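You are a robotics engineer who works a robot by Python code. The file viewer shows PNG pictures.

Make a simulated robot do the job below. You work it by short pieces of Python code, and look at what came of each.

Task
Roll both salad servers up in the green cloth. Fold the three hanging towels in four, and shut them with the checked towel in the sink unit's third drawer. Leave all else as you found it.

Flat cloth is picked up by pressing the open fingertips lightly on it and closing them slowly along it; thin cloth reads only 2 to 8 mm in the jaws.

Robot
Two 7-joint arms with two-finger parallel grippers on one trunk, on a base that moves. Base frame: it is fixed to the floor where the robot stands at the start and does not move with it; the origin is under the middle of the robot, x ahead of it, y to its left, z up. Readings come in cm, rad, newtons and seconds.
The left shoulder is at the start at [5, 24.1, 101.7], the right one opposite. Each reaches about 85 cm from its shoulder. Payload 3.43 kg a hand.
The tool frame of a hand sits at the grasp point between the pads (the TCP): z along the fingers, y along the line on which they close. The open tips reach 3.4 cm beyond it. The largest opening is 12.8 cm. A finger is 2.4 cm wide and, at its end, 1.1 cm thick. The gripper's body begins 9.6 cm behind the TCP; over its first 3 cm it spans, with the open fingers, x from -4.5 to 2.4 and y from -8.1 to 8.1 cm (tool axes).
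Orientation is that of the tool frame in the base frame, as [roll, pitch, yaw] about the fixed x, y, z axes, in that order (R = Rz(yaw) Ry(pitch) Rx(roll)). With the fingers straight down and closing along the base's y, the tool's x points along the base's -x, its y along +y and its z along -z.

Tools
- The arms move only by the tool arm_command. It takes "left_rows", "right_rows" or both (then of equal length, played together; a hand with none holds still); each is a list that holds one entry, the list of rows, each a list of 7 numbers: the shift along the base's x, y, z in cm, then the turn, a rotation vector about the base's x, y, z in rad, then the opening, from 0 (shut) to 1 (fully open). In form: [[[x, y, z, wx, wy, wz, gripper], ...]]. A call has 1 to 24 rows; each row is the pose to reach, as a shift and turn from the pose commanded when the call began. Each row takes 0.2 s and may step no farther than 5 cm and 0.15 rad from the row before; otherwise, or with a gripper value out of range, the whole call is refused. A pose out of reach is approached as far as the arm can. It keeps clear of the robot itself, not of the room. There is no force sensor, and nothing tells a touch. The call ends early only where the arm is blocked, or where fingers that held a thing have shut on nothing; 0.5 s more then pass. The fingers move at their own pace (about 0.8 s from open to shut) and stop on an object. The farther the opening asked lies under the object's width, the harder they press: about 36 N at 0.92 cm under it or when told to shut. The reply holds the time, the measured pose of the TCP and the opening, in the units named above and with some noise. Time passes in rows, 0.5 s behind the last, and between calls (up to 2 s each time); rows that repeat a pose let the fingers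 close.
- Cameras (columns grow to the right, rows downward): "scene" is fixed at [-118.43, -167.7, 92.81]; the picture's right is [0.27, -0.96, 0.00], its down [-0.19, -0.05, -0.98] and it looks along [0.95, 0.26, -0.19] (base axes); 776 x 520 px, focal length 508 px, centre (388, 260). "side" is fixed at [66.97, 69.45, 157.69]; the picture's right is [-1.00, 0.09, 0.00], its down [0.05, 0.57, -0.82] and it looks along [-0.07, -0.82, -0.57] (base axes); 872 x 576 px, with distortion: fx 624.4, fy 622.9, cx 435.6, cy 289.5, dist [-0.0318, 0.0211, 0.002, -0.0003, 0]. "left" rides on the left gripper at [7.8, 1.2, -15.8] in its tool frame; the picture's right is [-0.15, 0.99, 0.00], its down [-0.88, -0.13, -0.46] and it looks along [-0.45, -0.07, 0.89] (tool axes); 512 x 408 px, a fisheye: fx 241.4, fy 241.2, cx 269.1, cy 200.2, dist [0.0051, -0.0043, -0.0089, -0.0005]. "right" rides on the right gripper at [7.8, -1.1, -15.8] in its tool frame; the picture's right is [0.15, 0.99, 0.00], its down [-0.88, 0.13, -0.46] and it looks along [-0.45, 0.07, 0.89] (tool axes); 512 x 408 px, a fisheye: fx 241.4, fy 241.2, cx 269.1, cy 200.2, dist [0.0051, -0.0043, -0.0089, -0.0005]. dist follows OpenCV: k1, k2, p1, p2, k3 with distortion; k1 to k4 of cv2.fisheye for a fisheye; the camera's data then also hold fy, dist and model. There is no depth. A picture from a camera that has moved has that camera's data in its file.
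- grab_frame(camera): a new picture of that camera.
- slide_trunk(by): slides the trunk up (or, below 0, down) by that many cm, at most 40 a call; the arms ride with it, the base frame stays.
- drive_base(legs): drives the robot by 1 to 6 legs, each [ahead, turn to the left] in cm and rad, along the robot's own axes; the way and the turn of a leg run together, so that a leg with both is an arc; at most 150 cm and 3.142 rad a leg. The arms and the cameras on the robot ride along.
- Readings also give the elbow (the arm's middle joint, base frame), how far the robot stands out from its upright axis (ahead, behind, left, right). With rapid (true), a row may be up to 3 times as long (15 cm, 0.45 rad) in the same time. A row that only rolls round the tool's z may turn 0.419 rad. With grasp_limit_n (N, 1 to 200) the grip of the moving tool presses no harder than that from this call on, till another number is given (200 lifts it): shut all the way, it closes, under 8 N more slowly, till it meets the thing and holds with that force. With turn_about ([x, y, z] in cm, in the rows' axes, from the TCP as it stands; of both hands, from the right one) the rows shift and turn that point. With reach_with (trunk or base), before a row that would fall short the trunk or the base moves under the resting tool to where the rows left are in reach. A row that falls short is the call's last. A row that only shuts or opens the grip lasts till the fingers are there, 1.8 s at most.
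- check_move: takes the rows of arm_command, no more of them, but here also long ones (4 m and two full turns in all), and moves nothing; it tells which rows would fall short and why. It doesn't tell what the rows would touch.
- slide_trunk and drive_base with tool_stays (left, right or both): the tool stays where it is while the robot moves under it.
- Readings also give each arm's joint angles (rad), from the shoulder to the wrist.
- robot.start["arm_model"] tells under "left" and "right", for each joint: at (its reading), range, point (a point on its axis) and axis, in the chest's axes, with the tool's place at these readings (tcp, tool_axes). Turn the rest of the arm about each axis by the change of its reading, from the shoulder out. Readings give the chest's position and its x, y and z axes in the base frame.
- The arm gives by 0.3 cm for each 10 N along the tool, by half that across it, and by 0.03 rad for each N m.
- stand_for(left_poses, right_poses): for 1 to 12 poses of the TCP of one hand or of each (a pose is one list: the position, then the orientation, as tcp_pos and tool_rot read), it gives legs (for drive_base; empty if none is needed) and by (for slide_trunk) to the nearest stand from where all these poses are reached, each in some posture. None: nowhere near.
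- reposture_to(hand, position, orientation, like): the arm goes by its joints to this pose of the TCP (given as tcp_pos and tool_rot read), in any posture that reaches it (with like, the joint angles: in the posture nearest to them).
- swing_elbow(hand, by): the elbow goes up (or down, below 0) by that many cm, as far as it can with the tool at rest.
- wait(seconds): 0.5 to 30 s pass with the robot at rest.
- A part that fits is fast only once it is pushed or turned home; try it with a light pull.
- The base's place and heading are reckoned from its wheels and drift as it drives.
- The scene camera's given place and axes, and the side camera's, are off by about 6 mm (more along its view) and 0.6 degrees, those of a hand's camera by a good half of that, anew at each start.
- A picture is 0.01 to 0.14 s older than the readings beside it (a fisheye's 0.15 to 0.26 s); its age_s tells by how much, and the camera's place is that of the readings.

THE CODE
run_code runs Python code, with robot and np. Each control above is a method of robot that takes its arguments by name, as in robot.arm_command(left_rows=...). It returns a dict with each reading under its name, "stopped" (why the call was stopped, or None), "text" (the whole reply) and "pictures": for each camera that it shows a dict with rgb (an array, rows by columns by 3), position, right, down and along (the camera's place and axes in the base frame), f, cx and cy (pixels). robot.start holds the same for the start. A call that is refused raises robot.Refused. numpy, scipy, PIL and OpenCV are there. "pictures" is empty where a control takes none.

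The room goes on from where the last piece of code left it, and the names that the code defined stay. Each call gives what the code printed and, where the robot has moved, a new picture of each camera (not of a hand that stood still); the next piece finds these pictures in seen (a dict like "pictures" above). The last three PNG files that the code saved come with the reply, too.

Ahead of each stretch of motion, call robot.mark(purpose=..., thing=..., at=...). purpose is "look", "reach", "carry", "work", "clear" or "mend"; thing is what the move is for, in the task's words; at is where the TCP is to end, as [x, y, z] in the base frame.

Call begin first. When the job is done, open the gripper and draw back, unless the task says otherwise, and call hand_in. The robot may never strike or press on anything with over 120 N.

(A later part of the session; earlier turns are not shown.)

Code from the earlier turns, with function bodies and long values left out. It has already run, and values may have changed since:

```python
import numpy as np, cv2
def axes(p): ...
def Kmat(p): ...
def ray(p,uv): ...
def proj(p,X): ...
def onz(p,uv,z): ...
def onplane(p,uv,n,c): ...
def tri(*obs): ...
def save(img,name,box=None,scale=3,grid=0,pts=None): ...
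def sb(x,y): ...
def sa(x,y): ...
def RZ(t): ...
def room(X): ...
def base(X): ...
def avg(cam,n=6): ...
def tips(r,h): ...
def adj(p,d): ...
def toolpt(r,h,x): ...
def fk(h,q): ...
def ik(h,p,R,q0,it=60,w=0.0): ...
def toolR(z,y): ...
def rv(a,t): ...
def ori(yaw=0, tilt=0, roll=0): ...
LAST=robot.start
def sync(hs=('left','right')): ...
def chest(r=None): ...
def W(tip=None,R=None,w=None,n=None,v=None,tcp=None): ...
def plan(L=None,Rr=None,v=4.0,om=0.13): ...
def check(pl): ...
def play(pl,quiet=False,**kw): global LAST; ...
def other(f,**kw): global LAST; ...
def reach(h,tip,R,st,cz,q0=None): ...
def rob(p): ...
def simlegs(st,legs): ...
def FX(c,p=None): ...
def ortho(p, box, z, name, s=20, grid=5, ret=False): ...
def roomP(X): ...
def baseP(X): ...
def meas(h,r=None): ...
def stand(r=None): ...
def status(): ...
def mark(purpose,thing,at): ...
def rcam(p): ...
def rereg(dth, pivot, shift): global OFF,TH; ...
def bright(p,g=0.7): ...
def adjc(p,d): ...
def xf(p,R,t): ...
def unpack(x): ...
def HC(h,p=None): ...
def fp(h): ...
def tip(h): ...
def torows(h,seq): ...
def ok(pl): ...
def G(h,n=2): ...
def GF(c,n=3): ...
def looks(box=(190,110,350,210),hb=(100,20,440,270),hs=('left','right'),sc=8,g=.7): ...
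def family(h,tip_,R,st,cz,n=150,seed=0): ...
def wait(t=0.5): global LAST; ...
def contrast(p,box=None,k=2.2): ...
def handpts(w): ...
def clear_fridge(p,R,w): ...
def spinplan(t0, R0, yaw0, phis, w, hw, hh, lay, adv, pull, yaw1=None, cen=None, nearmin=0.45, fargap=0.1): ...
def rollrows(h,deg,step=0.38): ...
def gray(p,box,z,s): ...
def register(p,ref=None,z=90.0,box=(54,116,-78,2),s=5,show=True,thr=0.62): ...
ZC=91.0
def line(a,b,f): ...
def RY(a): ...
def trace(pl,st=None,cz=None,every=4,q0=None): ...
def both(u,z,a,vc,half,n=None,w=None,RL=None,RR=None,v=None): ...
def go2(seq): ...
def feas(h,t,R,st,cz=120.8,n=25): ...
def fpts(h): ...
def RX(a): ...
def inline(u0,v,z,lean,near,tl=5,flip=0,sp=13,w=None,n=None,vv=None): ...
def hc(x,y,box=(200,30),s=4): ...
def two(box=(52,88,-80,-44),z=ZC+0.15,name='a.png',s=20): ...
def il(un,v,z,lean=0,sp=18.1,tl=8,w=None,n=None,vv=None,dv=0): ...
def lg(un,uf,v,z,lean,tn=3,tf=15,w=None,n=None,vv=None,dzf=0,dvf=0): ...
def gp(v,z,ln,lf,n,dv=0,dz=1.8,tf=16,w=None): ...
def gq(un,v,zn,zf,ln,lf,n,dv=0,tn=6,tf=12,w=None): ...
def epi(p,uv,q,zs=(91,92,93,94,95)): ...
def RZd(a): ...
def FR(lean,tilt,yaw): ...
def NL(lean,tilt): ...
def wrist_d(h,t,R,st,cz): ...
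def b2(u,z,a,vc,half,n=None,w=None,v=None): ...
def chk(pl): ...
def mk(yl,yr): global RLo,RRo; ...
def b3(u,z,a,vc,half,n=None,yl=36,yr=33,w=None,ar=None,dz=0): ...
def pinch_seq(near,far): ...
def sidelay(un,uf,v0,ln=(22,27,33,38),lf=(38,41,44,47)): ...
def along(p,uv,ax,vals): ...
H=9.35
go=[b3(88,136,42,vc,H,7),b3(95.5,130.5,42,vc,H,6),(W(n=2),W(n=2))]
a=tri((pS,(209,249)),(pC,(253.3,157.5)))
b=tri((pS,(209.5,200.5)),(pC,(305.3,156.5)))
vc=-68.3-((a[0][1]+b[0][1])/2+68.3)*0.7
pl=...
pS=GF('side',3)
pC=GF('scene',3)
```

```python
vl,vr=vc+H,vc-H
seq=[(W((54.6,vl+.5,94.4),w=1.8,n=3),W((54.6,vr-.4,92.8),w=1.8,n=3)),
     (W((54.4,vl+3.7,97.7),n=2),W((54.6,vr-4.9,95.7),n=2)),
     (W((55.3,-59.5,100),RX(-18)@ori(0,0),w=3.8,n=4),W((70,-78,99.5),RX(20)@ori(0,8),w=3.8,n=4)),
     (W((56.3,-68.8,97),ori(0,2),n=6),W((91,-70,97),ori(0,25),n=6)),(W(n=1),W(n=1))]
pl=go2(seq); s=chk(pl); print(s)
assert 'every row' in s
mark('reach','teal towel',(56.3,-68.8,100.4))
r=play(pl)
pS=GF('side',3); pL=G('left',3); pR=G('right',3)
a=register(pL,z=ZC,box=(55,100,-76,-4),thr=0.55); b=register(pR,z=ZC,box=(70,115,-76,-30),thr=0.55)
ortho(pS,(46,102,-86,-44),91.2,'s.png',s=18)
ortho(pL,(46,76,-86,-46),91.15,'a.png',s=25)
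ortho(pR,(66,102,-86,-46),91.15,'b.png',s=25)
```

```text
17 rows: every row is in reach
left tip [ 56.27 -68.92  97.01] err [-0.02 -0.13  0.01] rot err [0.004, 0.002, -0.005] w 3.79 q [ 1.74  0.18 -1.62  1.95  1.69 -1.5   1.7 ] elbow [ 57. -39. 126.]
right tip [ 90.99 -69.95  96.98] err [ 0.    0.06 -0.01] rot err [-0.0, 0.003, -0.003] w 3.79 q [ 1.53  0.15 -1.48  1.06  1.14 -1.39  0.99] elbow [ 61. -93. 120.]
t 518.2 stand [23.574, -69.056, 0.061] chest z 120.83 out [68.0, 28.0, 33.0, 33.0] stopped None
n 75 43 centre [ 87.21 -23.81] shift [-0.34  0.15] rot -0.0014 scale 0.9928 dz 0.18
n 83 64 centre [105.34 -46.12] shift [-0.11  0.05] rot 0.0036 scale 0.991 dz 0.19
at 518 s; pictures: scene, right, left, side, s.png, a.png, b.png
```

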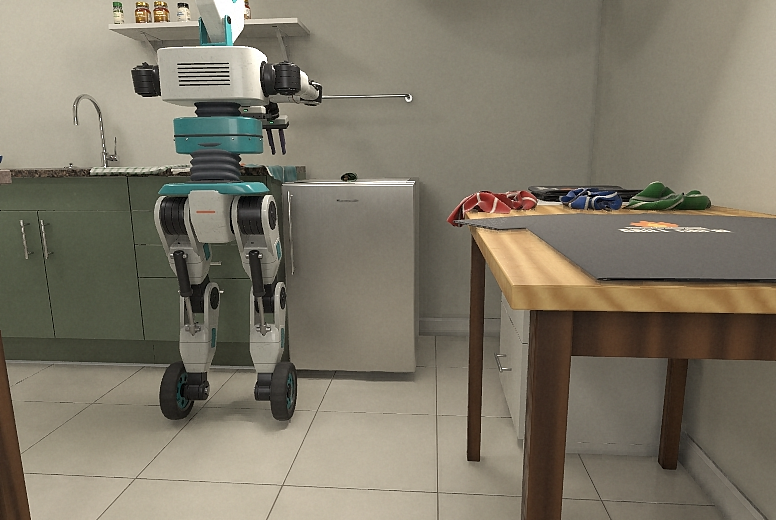

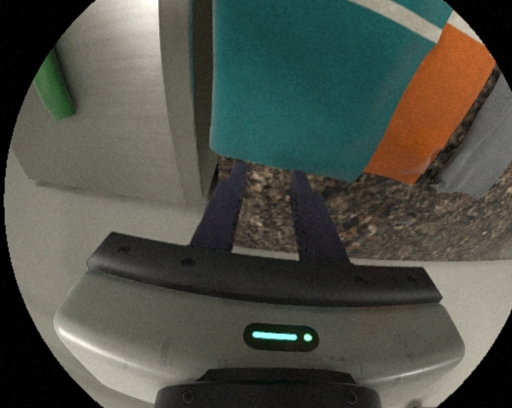

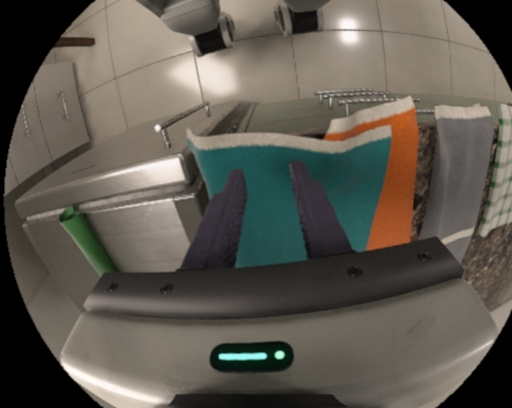

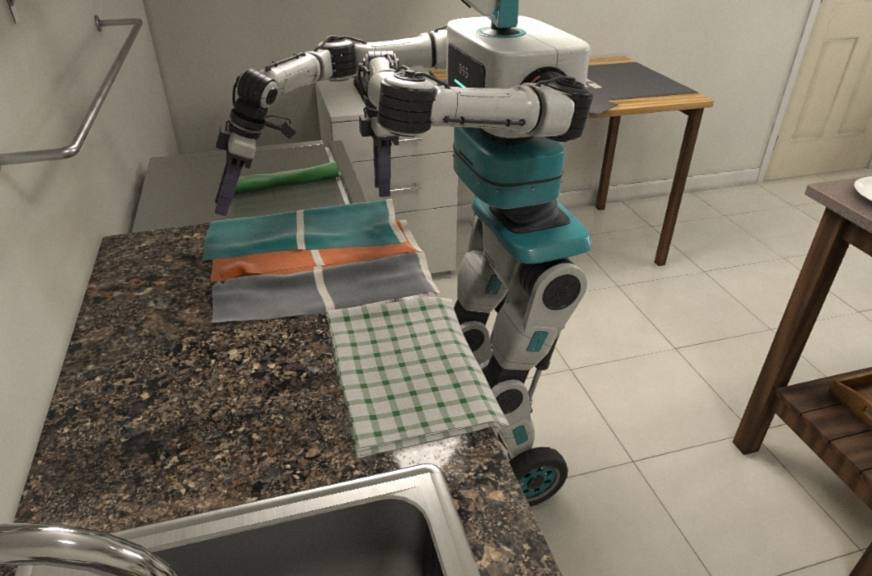

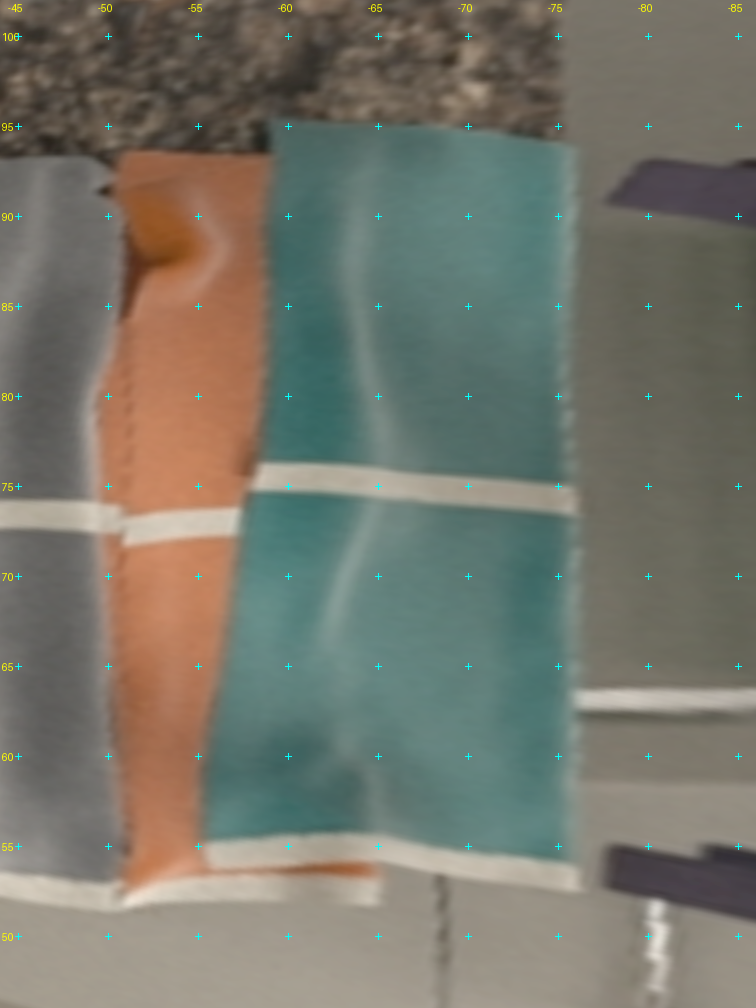

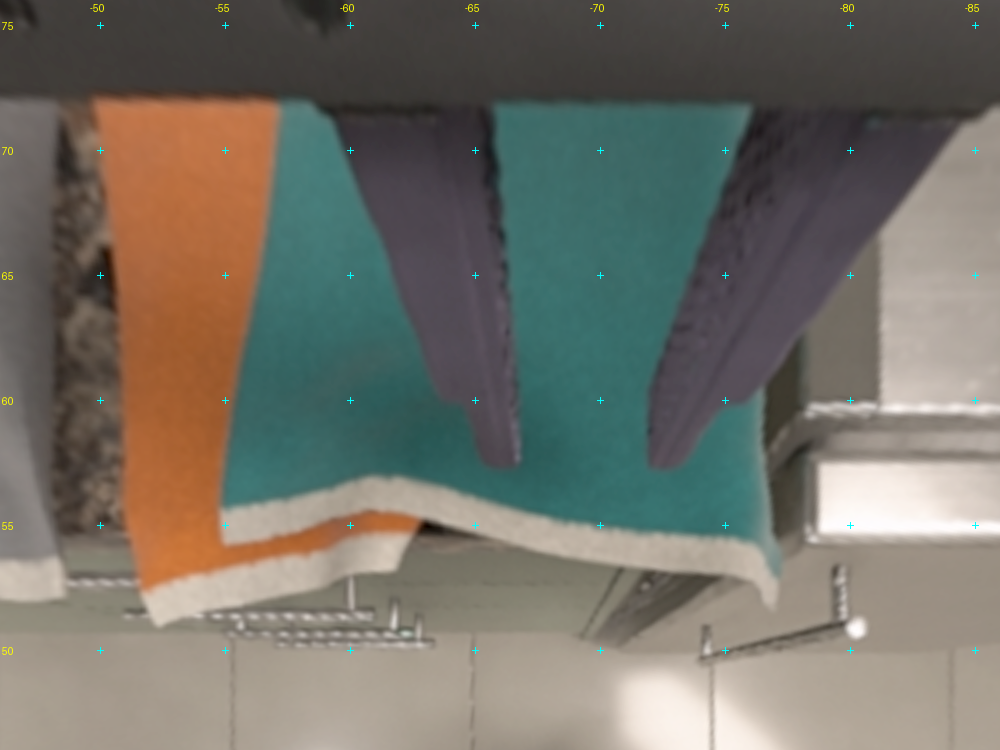

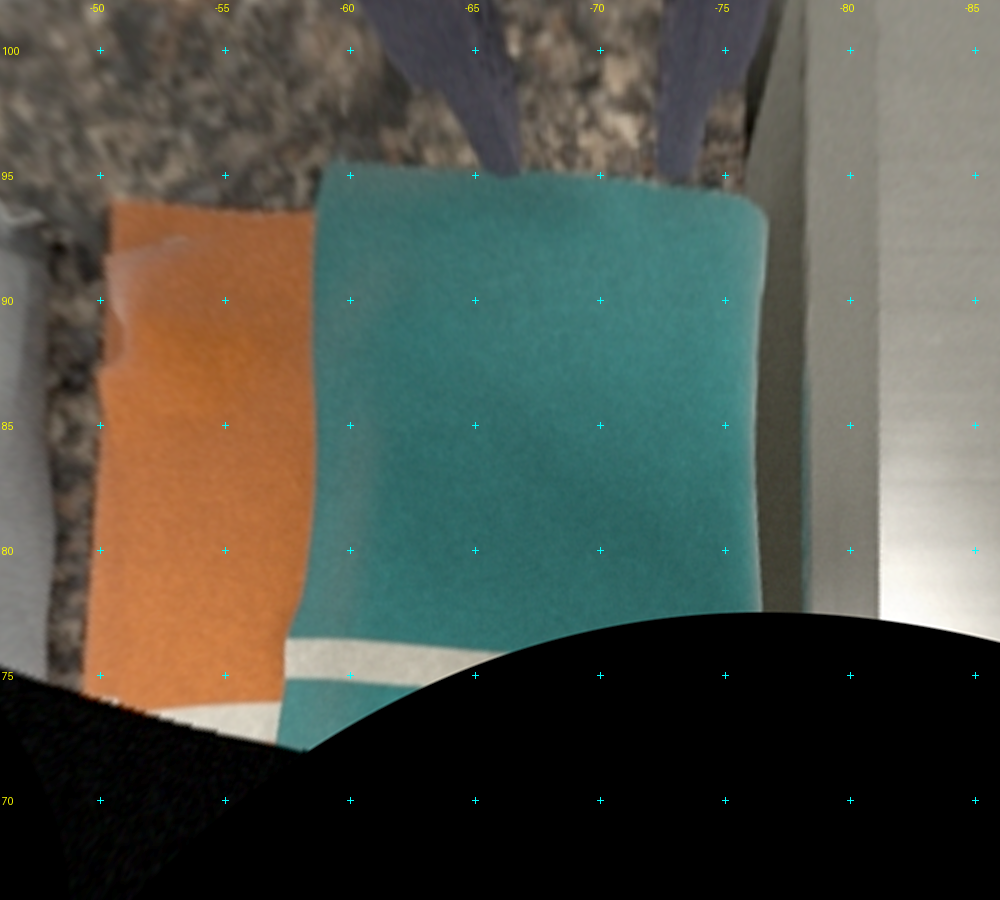

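```python
tf=23
RN=ori(-6,2); RF=ori(-6,tf)
zn=91.13+1.2*np.sin(np.radians(2))-0.3; zf=91.13+1.2*np.sin(np.radians(tf))-0.3
Pn=(55.9,-67.25); Pf=(93.3,-71.1)
un,uf=53.9,91.1
pin=[(W((*Pn,zn+1.6),RN,n=3),W((*Pf,zf+1.6),RF,n=3)),(W((*Pn,zn),n=3),W((*Pf,zf),n=3)),(W(w=0,n=8),W((Pf[0]-.1,Pf[1],zf),w=0,n=8)),(W(n=1),W(n=1))]
up=[(W((55.6,-67.4,96),ori(-5,2),n=3),W((92.7,-70.7,96.4),ori(-5,23),n=3)),
     (W((54.3,-66.8,104.5),RX(6)@ori(-2,1),n=4),W((91.5,-68,105),RX(12)@ori(-2,24),n=4)),
     (W((un,-65.3,105),RX(14)@ori(0,0),n=4),W((uf,-65.3,105.4),RX(28)@ori(0,25),n=4)),(W(n=1),W(n=1))]
for ln in ((22,22,18,14),(20,19,15,10),(16,15,10,5),(12,10,5,0)):
    s=chk(go2(pin+up+sidelay(un,uf,-63.4,ln=ln))); s2=chk(go2(pin+up)); print(ln,s,s2)
    if 'every row' in s and 'every row' in s2: break
else: raise SystemExit
LN=ln
mark('reach','teal towel',(*Pn,94.3))
r=play(go2(pin))
if all(0.12<LAST[h+'_grip_width']<0.6 for h in ('left','right')):
    mark('work','teal towel',(un,-66,108.3))
    r=play(go2(up))
    save(bright(GF('side',2),.7),'s.png',(170,130,450,290),5,10)
    looks(box=None,hb=(100,0,460,270))
```

```text
(22, 22, 18, 14) 41 rows: every row is in reach 27 rows: every row is in reach
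left tip [ 55.83 -67.41  91.19] err [-0.08 -0.17  0.32] rot err [0.001, -0.003, -0.004] w 0.24 q [ 1.66  0.22 -1.74  2.01  1.55 -1.4   1.62] elbow [ 57. -38. 123.]
right tip [ 93.21 -70.98  91.62] err [-0.01  0.11  0.31] rot err [0.003, -0.006, 0.002] w 0.19 q [ 1.45  0.05 -1.49  0.82  1.1  -1.31  0.97] elbow [ 61. -91. 117.]
t 528.8 stand [23.574, -69.056, 0.061] chest z 120.86 out [71.0, 28.0, 35.0, 30.0] stopped None
left tip [ 53.83 -65.41 105.03] err [-0.06 -0.11  0.03] rot err [-0.002, 0.002, -0.001] w 0.24 q [ 1.94  0.09 -1.55  1.86  1.97 -1.76  1.71] elbow [ 56. -42. 132.]
right tip [ 91.08 -65.2  105.4 ] err [-0.03  0.1  -0.  ] rot err [-0.001, -0.004, 0.002] w 0.17 q [ 1.5   0.31 -1.23  1.21  1.3  -1.2   1.03] elbow [ 60. -98. 119.]
t 531.9 stand [23.574, -69.056, 0.061] chest z 120.92 out [69.0, 28.0, 30.0, 39.0] stopped None
at 533 s; pictures: scene, right, left, side, s.png, h.png
```

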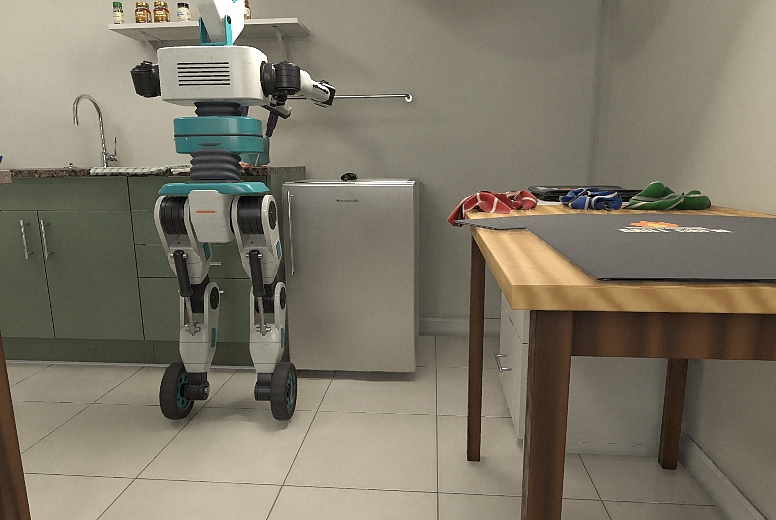

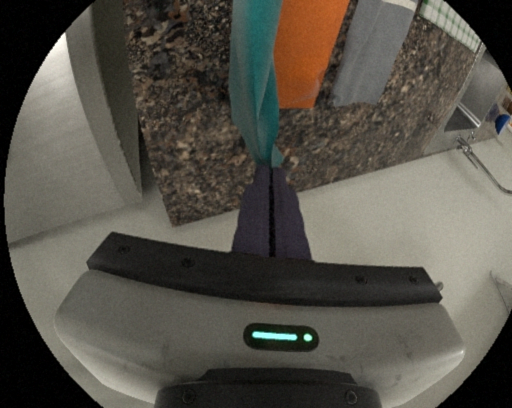

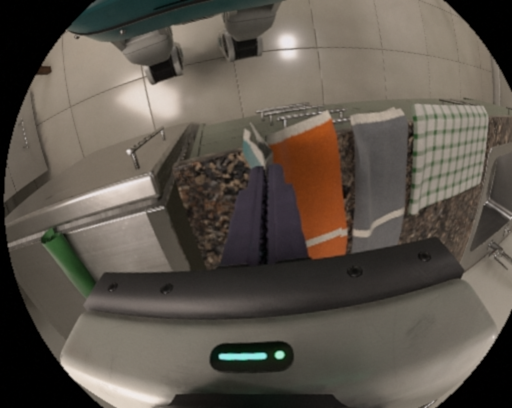

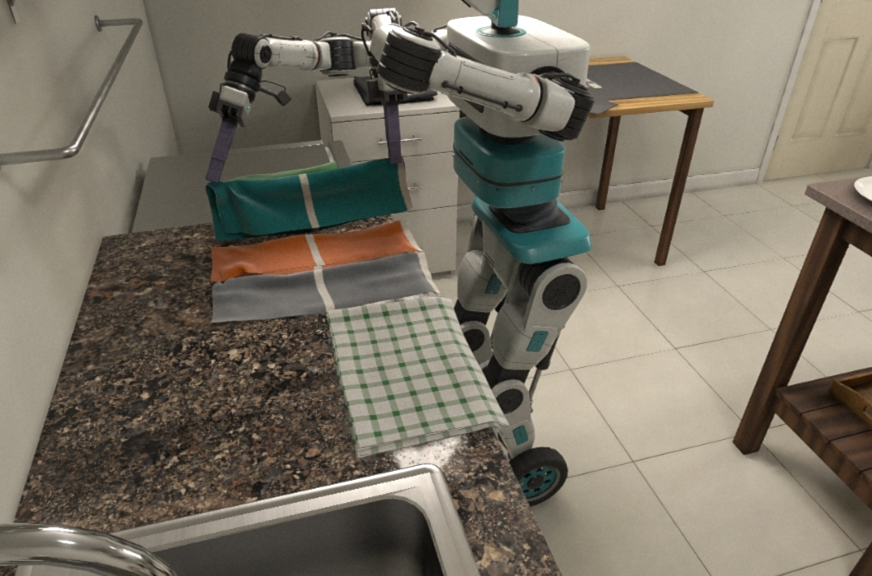

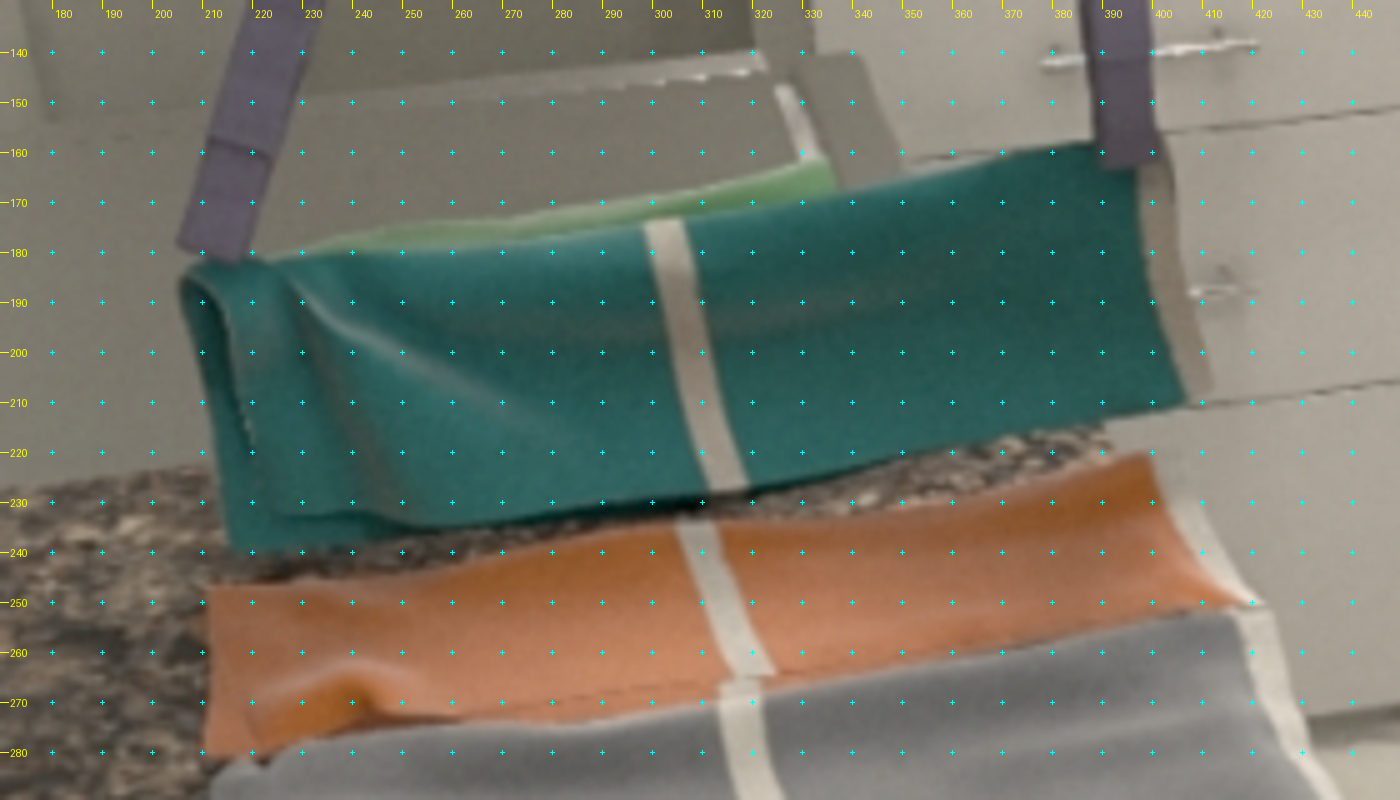

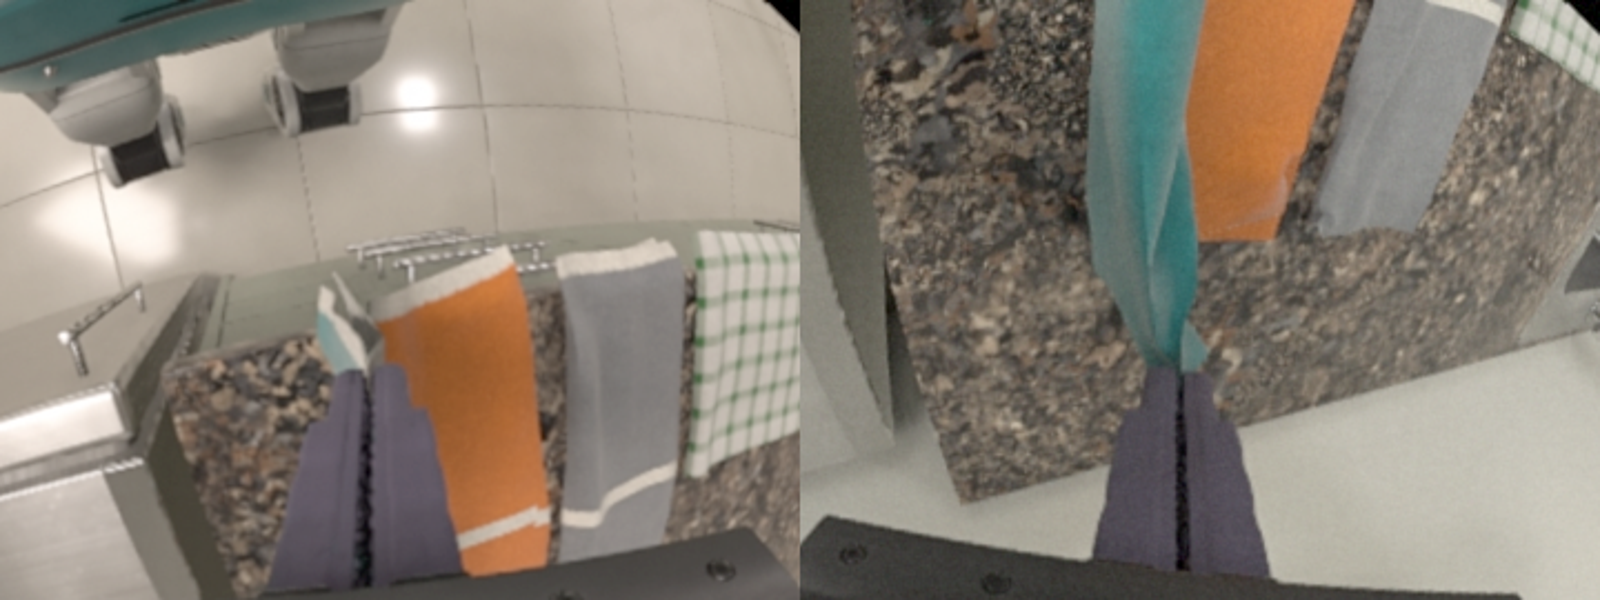

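```python
v0=-63.5; ln=LN; lf=(35,39,43,46)
lay=[(W((un,v0,103.4),RX(ln[0])@ori(0,0),n=3),W((uf,v0-.5,104.8),RX(lf[0])@ori(0,25),n=3)),
     (W((un,v0-3.3,101),RX(ln[1])@ori(0,0),n=3),W((uf,v0-3.8,102.2),RX(lf[1])@ori(0,24),n=3)),
     (W((un,v0-8.3,96.3),RX(ln[2])@ori(0,0),n=4),W((uf,v0-8.9,97.2),RX(lf[2])@ori(0,23),n=4)),
     (W((un,v0-11.9,92.6),RX(ln[3])@ori(0,0),n=4),W((uf,v0-12.6,93.0),RX(lf[3])@ori(0,22),n=4)),(W(n=1),W(n=1))]
pl=go2(lay); print(chk(pl))
mark('work','teal towel',(un,-76.2,95.9))
r=play(pl)
pS=GF('side',4); pL=G('left',4); pR=G('right',4)
save(bright(pS,.7),'s.png',(190,170,450,280),6,10)
ortho(pL,(46,76,-84,-56),91.3,'a.png',s=30)
ortho(pR,(66,102,-84,-56),91.3,'b.png',s=30)
```

```text
15 rows: every row is in reach
left tip [ 53.87 -75.47  92.63] err [-0.04 -0.07  0.03] rot err [0.0, -0.003, -0.001] w 0.24 q [ 1.76 -0.27 -1.78  1.56  1.79 -1.56  1.73] elbow [ 57. -53. 126.]
right tip [ 91.04 -76.08  92.96] err [-0.06  0.02 -0.04] rot err [0.002, 0.003, -0.004] w 0.17 q [ 1.07  0.63 -1.04  1.23  1.62 -0.9   0.55] elbow [  54. -108.  109.]
t 536.6 stand [23.574, -69.056, 0.061] chest z 120.95 out [68.0, 28.0, 30.0, 48.0] stopped None
at 537 s; pictures: scene, right, left, side, s.png, a.png, b.png
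```

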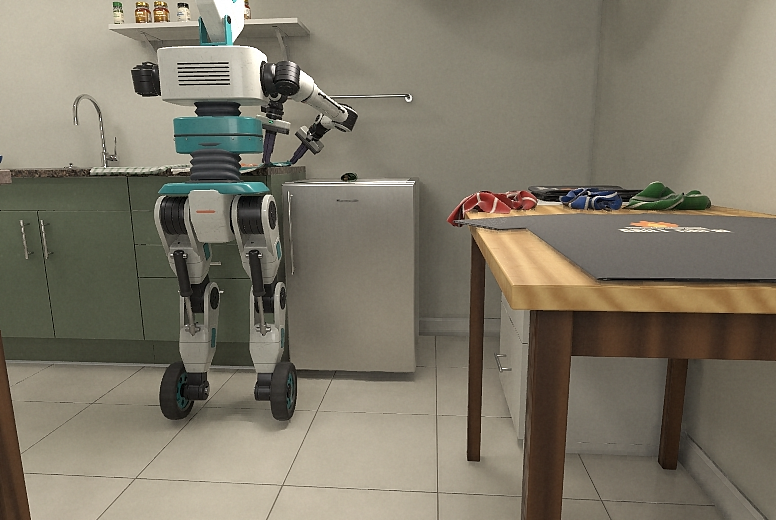

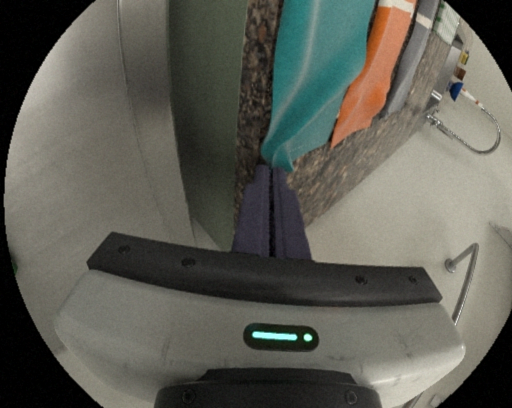

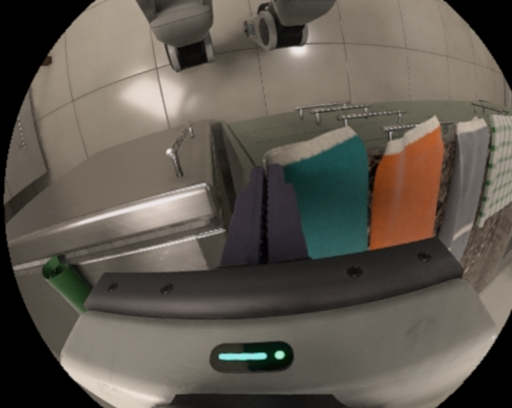

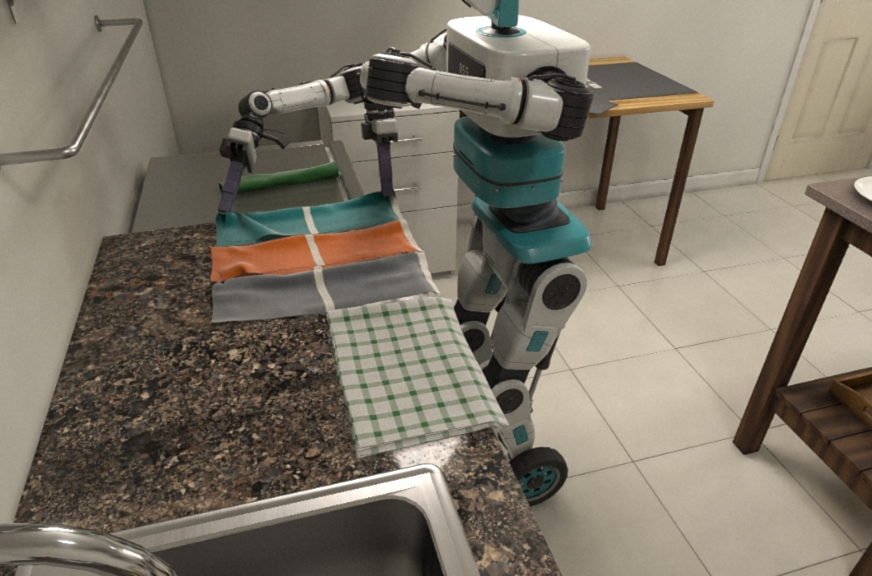

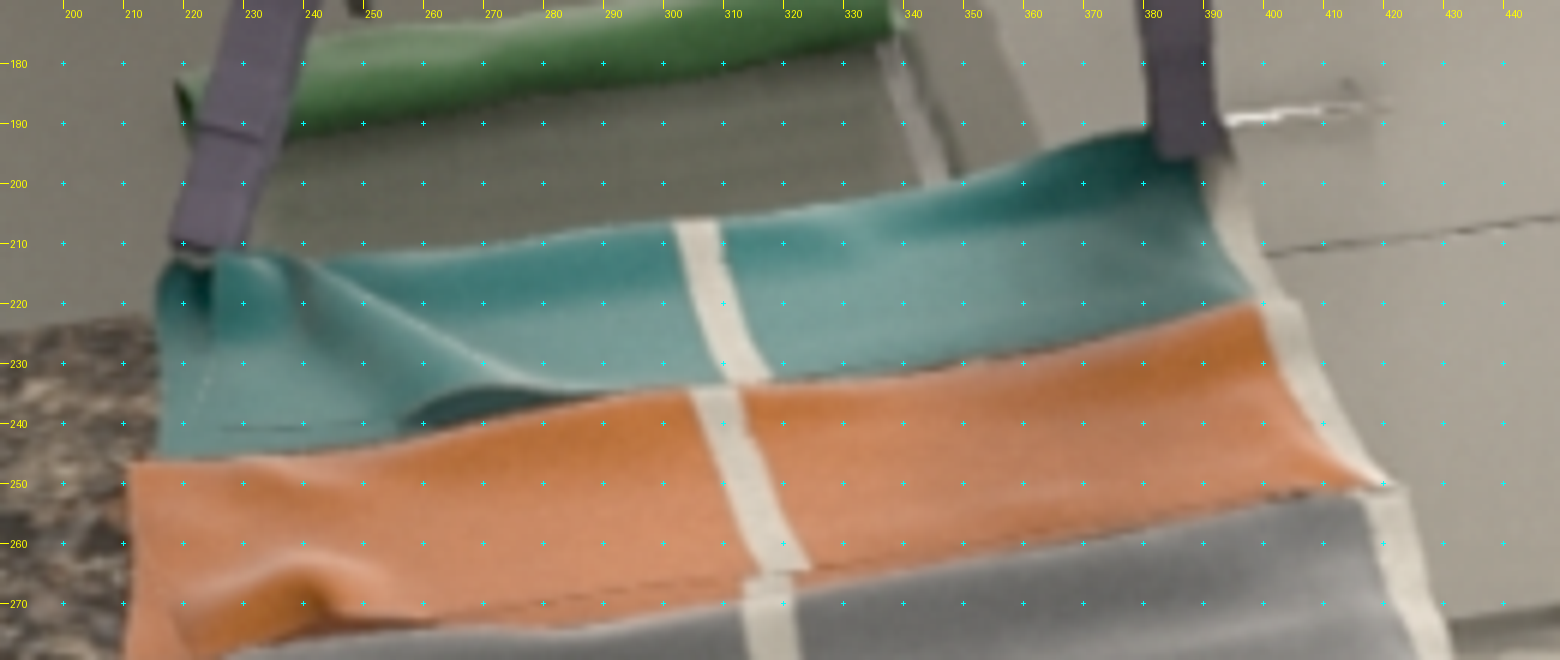

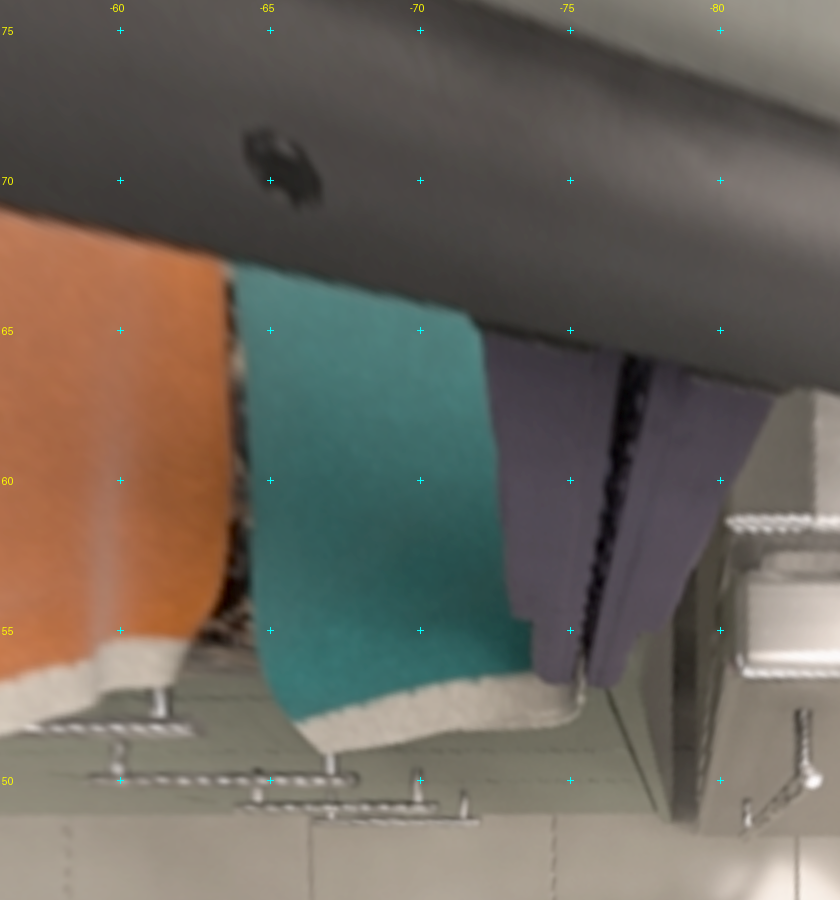

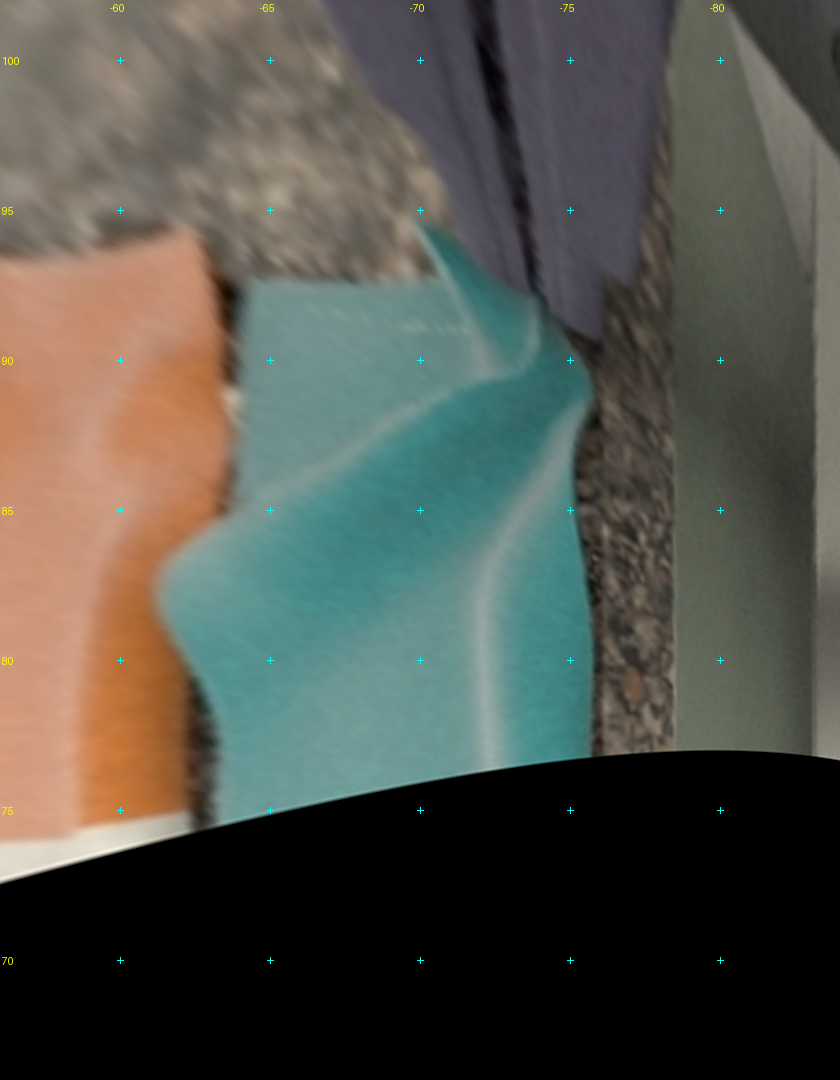

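```python
seq=[(W((un,-75.6,92.7),w=2.0,n=3),W((uf,-75.8,93.3),w=1.8,n=3)),
     (W((un,-77.2,97.5),RX(12)@ori(0,0),n=3),W((uf-1,-80.2,97),RX(42)@ori(0,24),n=3)),
     (W((56,-70,102),RX(0)@ori(0,6),n=4),W((84,-80,102),RX(15)@ori(0,26),n=4)),(W(n=1),W(n=1))]
pl=go2(seq); s=chk(pl); print(s); assert 'every row' in s
mark('clear','teal towel',(56,-70,105.3))
r=play(pl)
pS=GF('side',4); pL=G('left',4); pR=G('right',4)
save(bright(pS,.7),'s.png',(190,170,450,280),6,10)
ortho(pL,(46,80,-84,-50),91.3,'a.png',s=28)
ortho(pR,(66,102,-84,-50),91.3,'b.png',s=28)
print('leg foot',onz(pS,(745,449),0))
for z in (85,90,95): print('top corner',z,onz(pS,(807,187),z))
```

```text
11 rows: every row is in reach
left tip [ 55.98 -70.05 102.05] err [-0.01 -0.06  0.05] rot err [0.002, 0.004, 0.001] w 2.04 q [ 1.9   0.14 -1.58  1.95  1.78 -1.51  1.74] elbow [ 56. -40. 131.]
right tip [ 83.97 -79.93 101.95] err [-0.02  0.08 -0.04] rot err [-0.003, 0.003, 0.001] w 1.75 q [ 1.43  0.71 -1.23  1.71  1.24 -1.38  1.08] elbow [  55. -110.  118.]
t 539.4 stand [23.574, -69.056, 0.061] chest z 120.84 out [61.0, 28.0, 32.0, 50.0] stopped None
leg foot [-55.98 -47.89   0.  ]
top corner 85 [-61.46 -65.79  85.  ]
top corner 90 [-51.84 -57.44  90.  ]
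top corner 95 [-42.23 -49.09  95.  ]
at 539 s; pictures: scene, right, left, side, s.png, a.png, b.png
```

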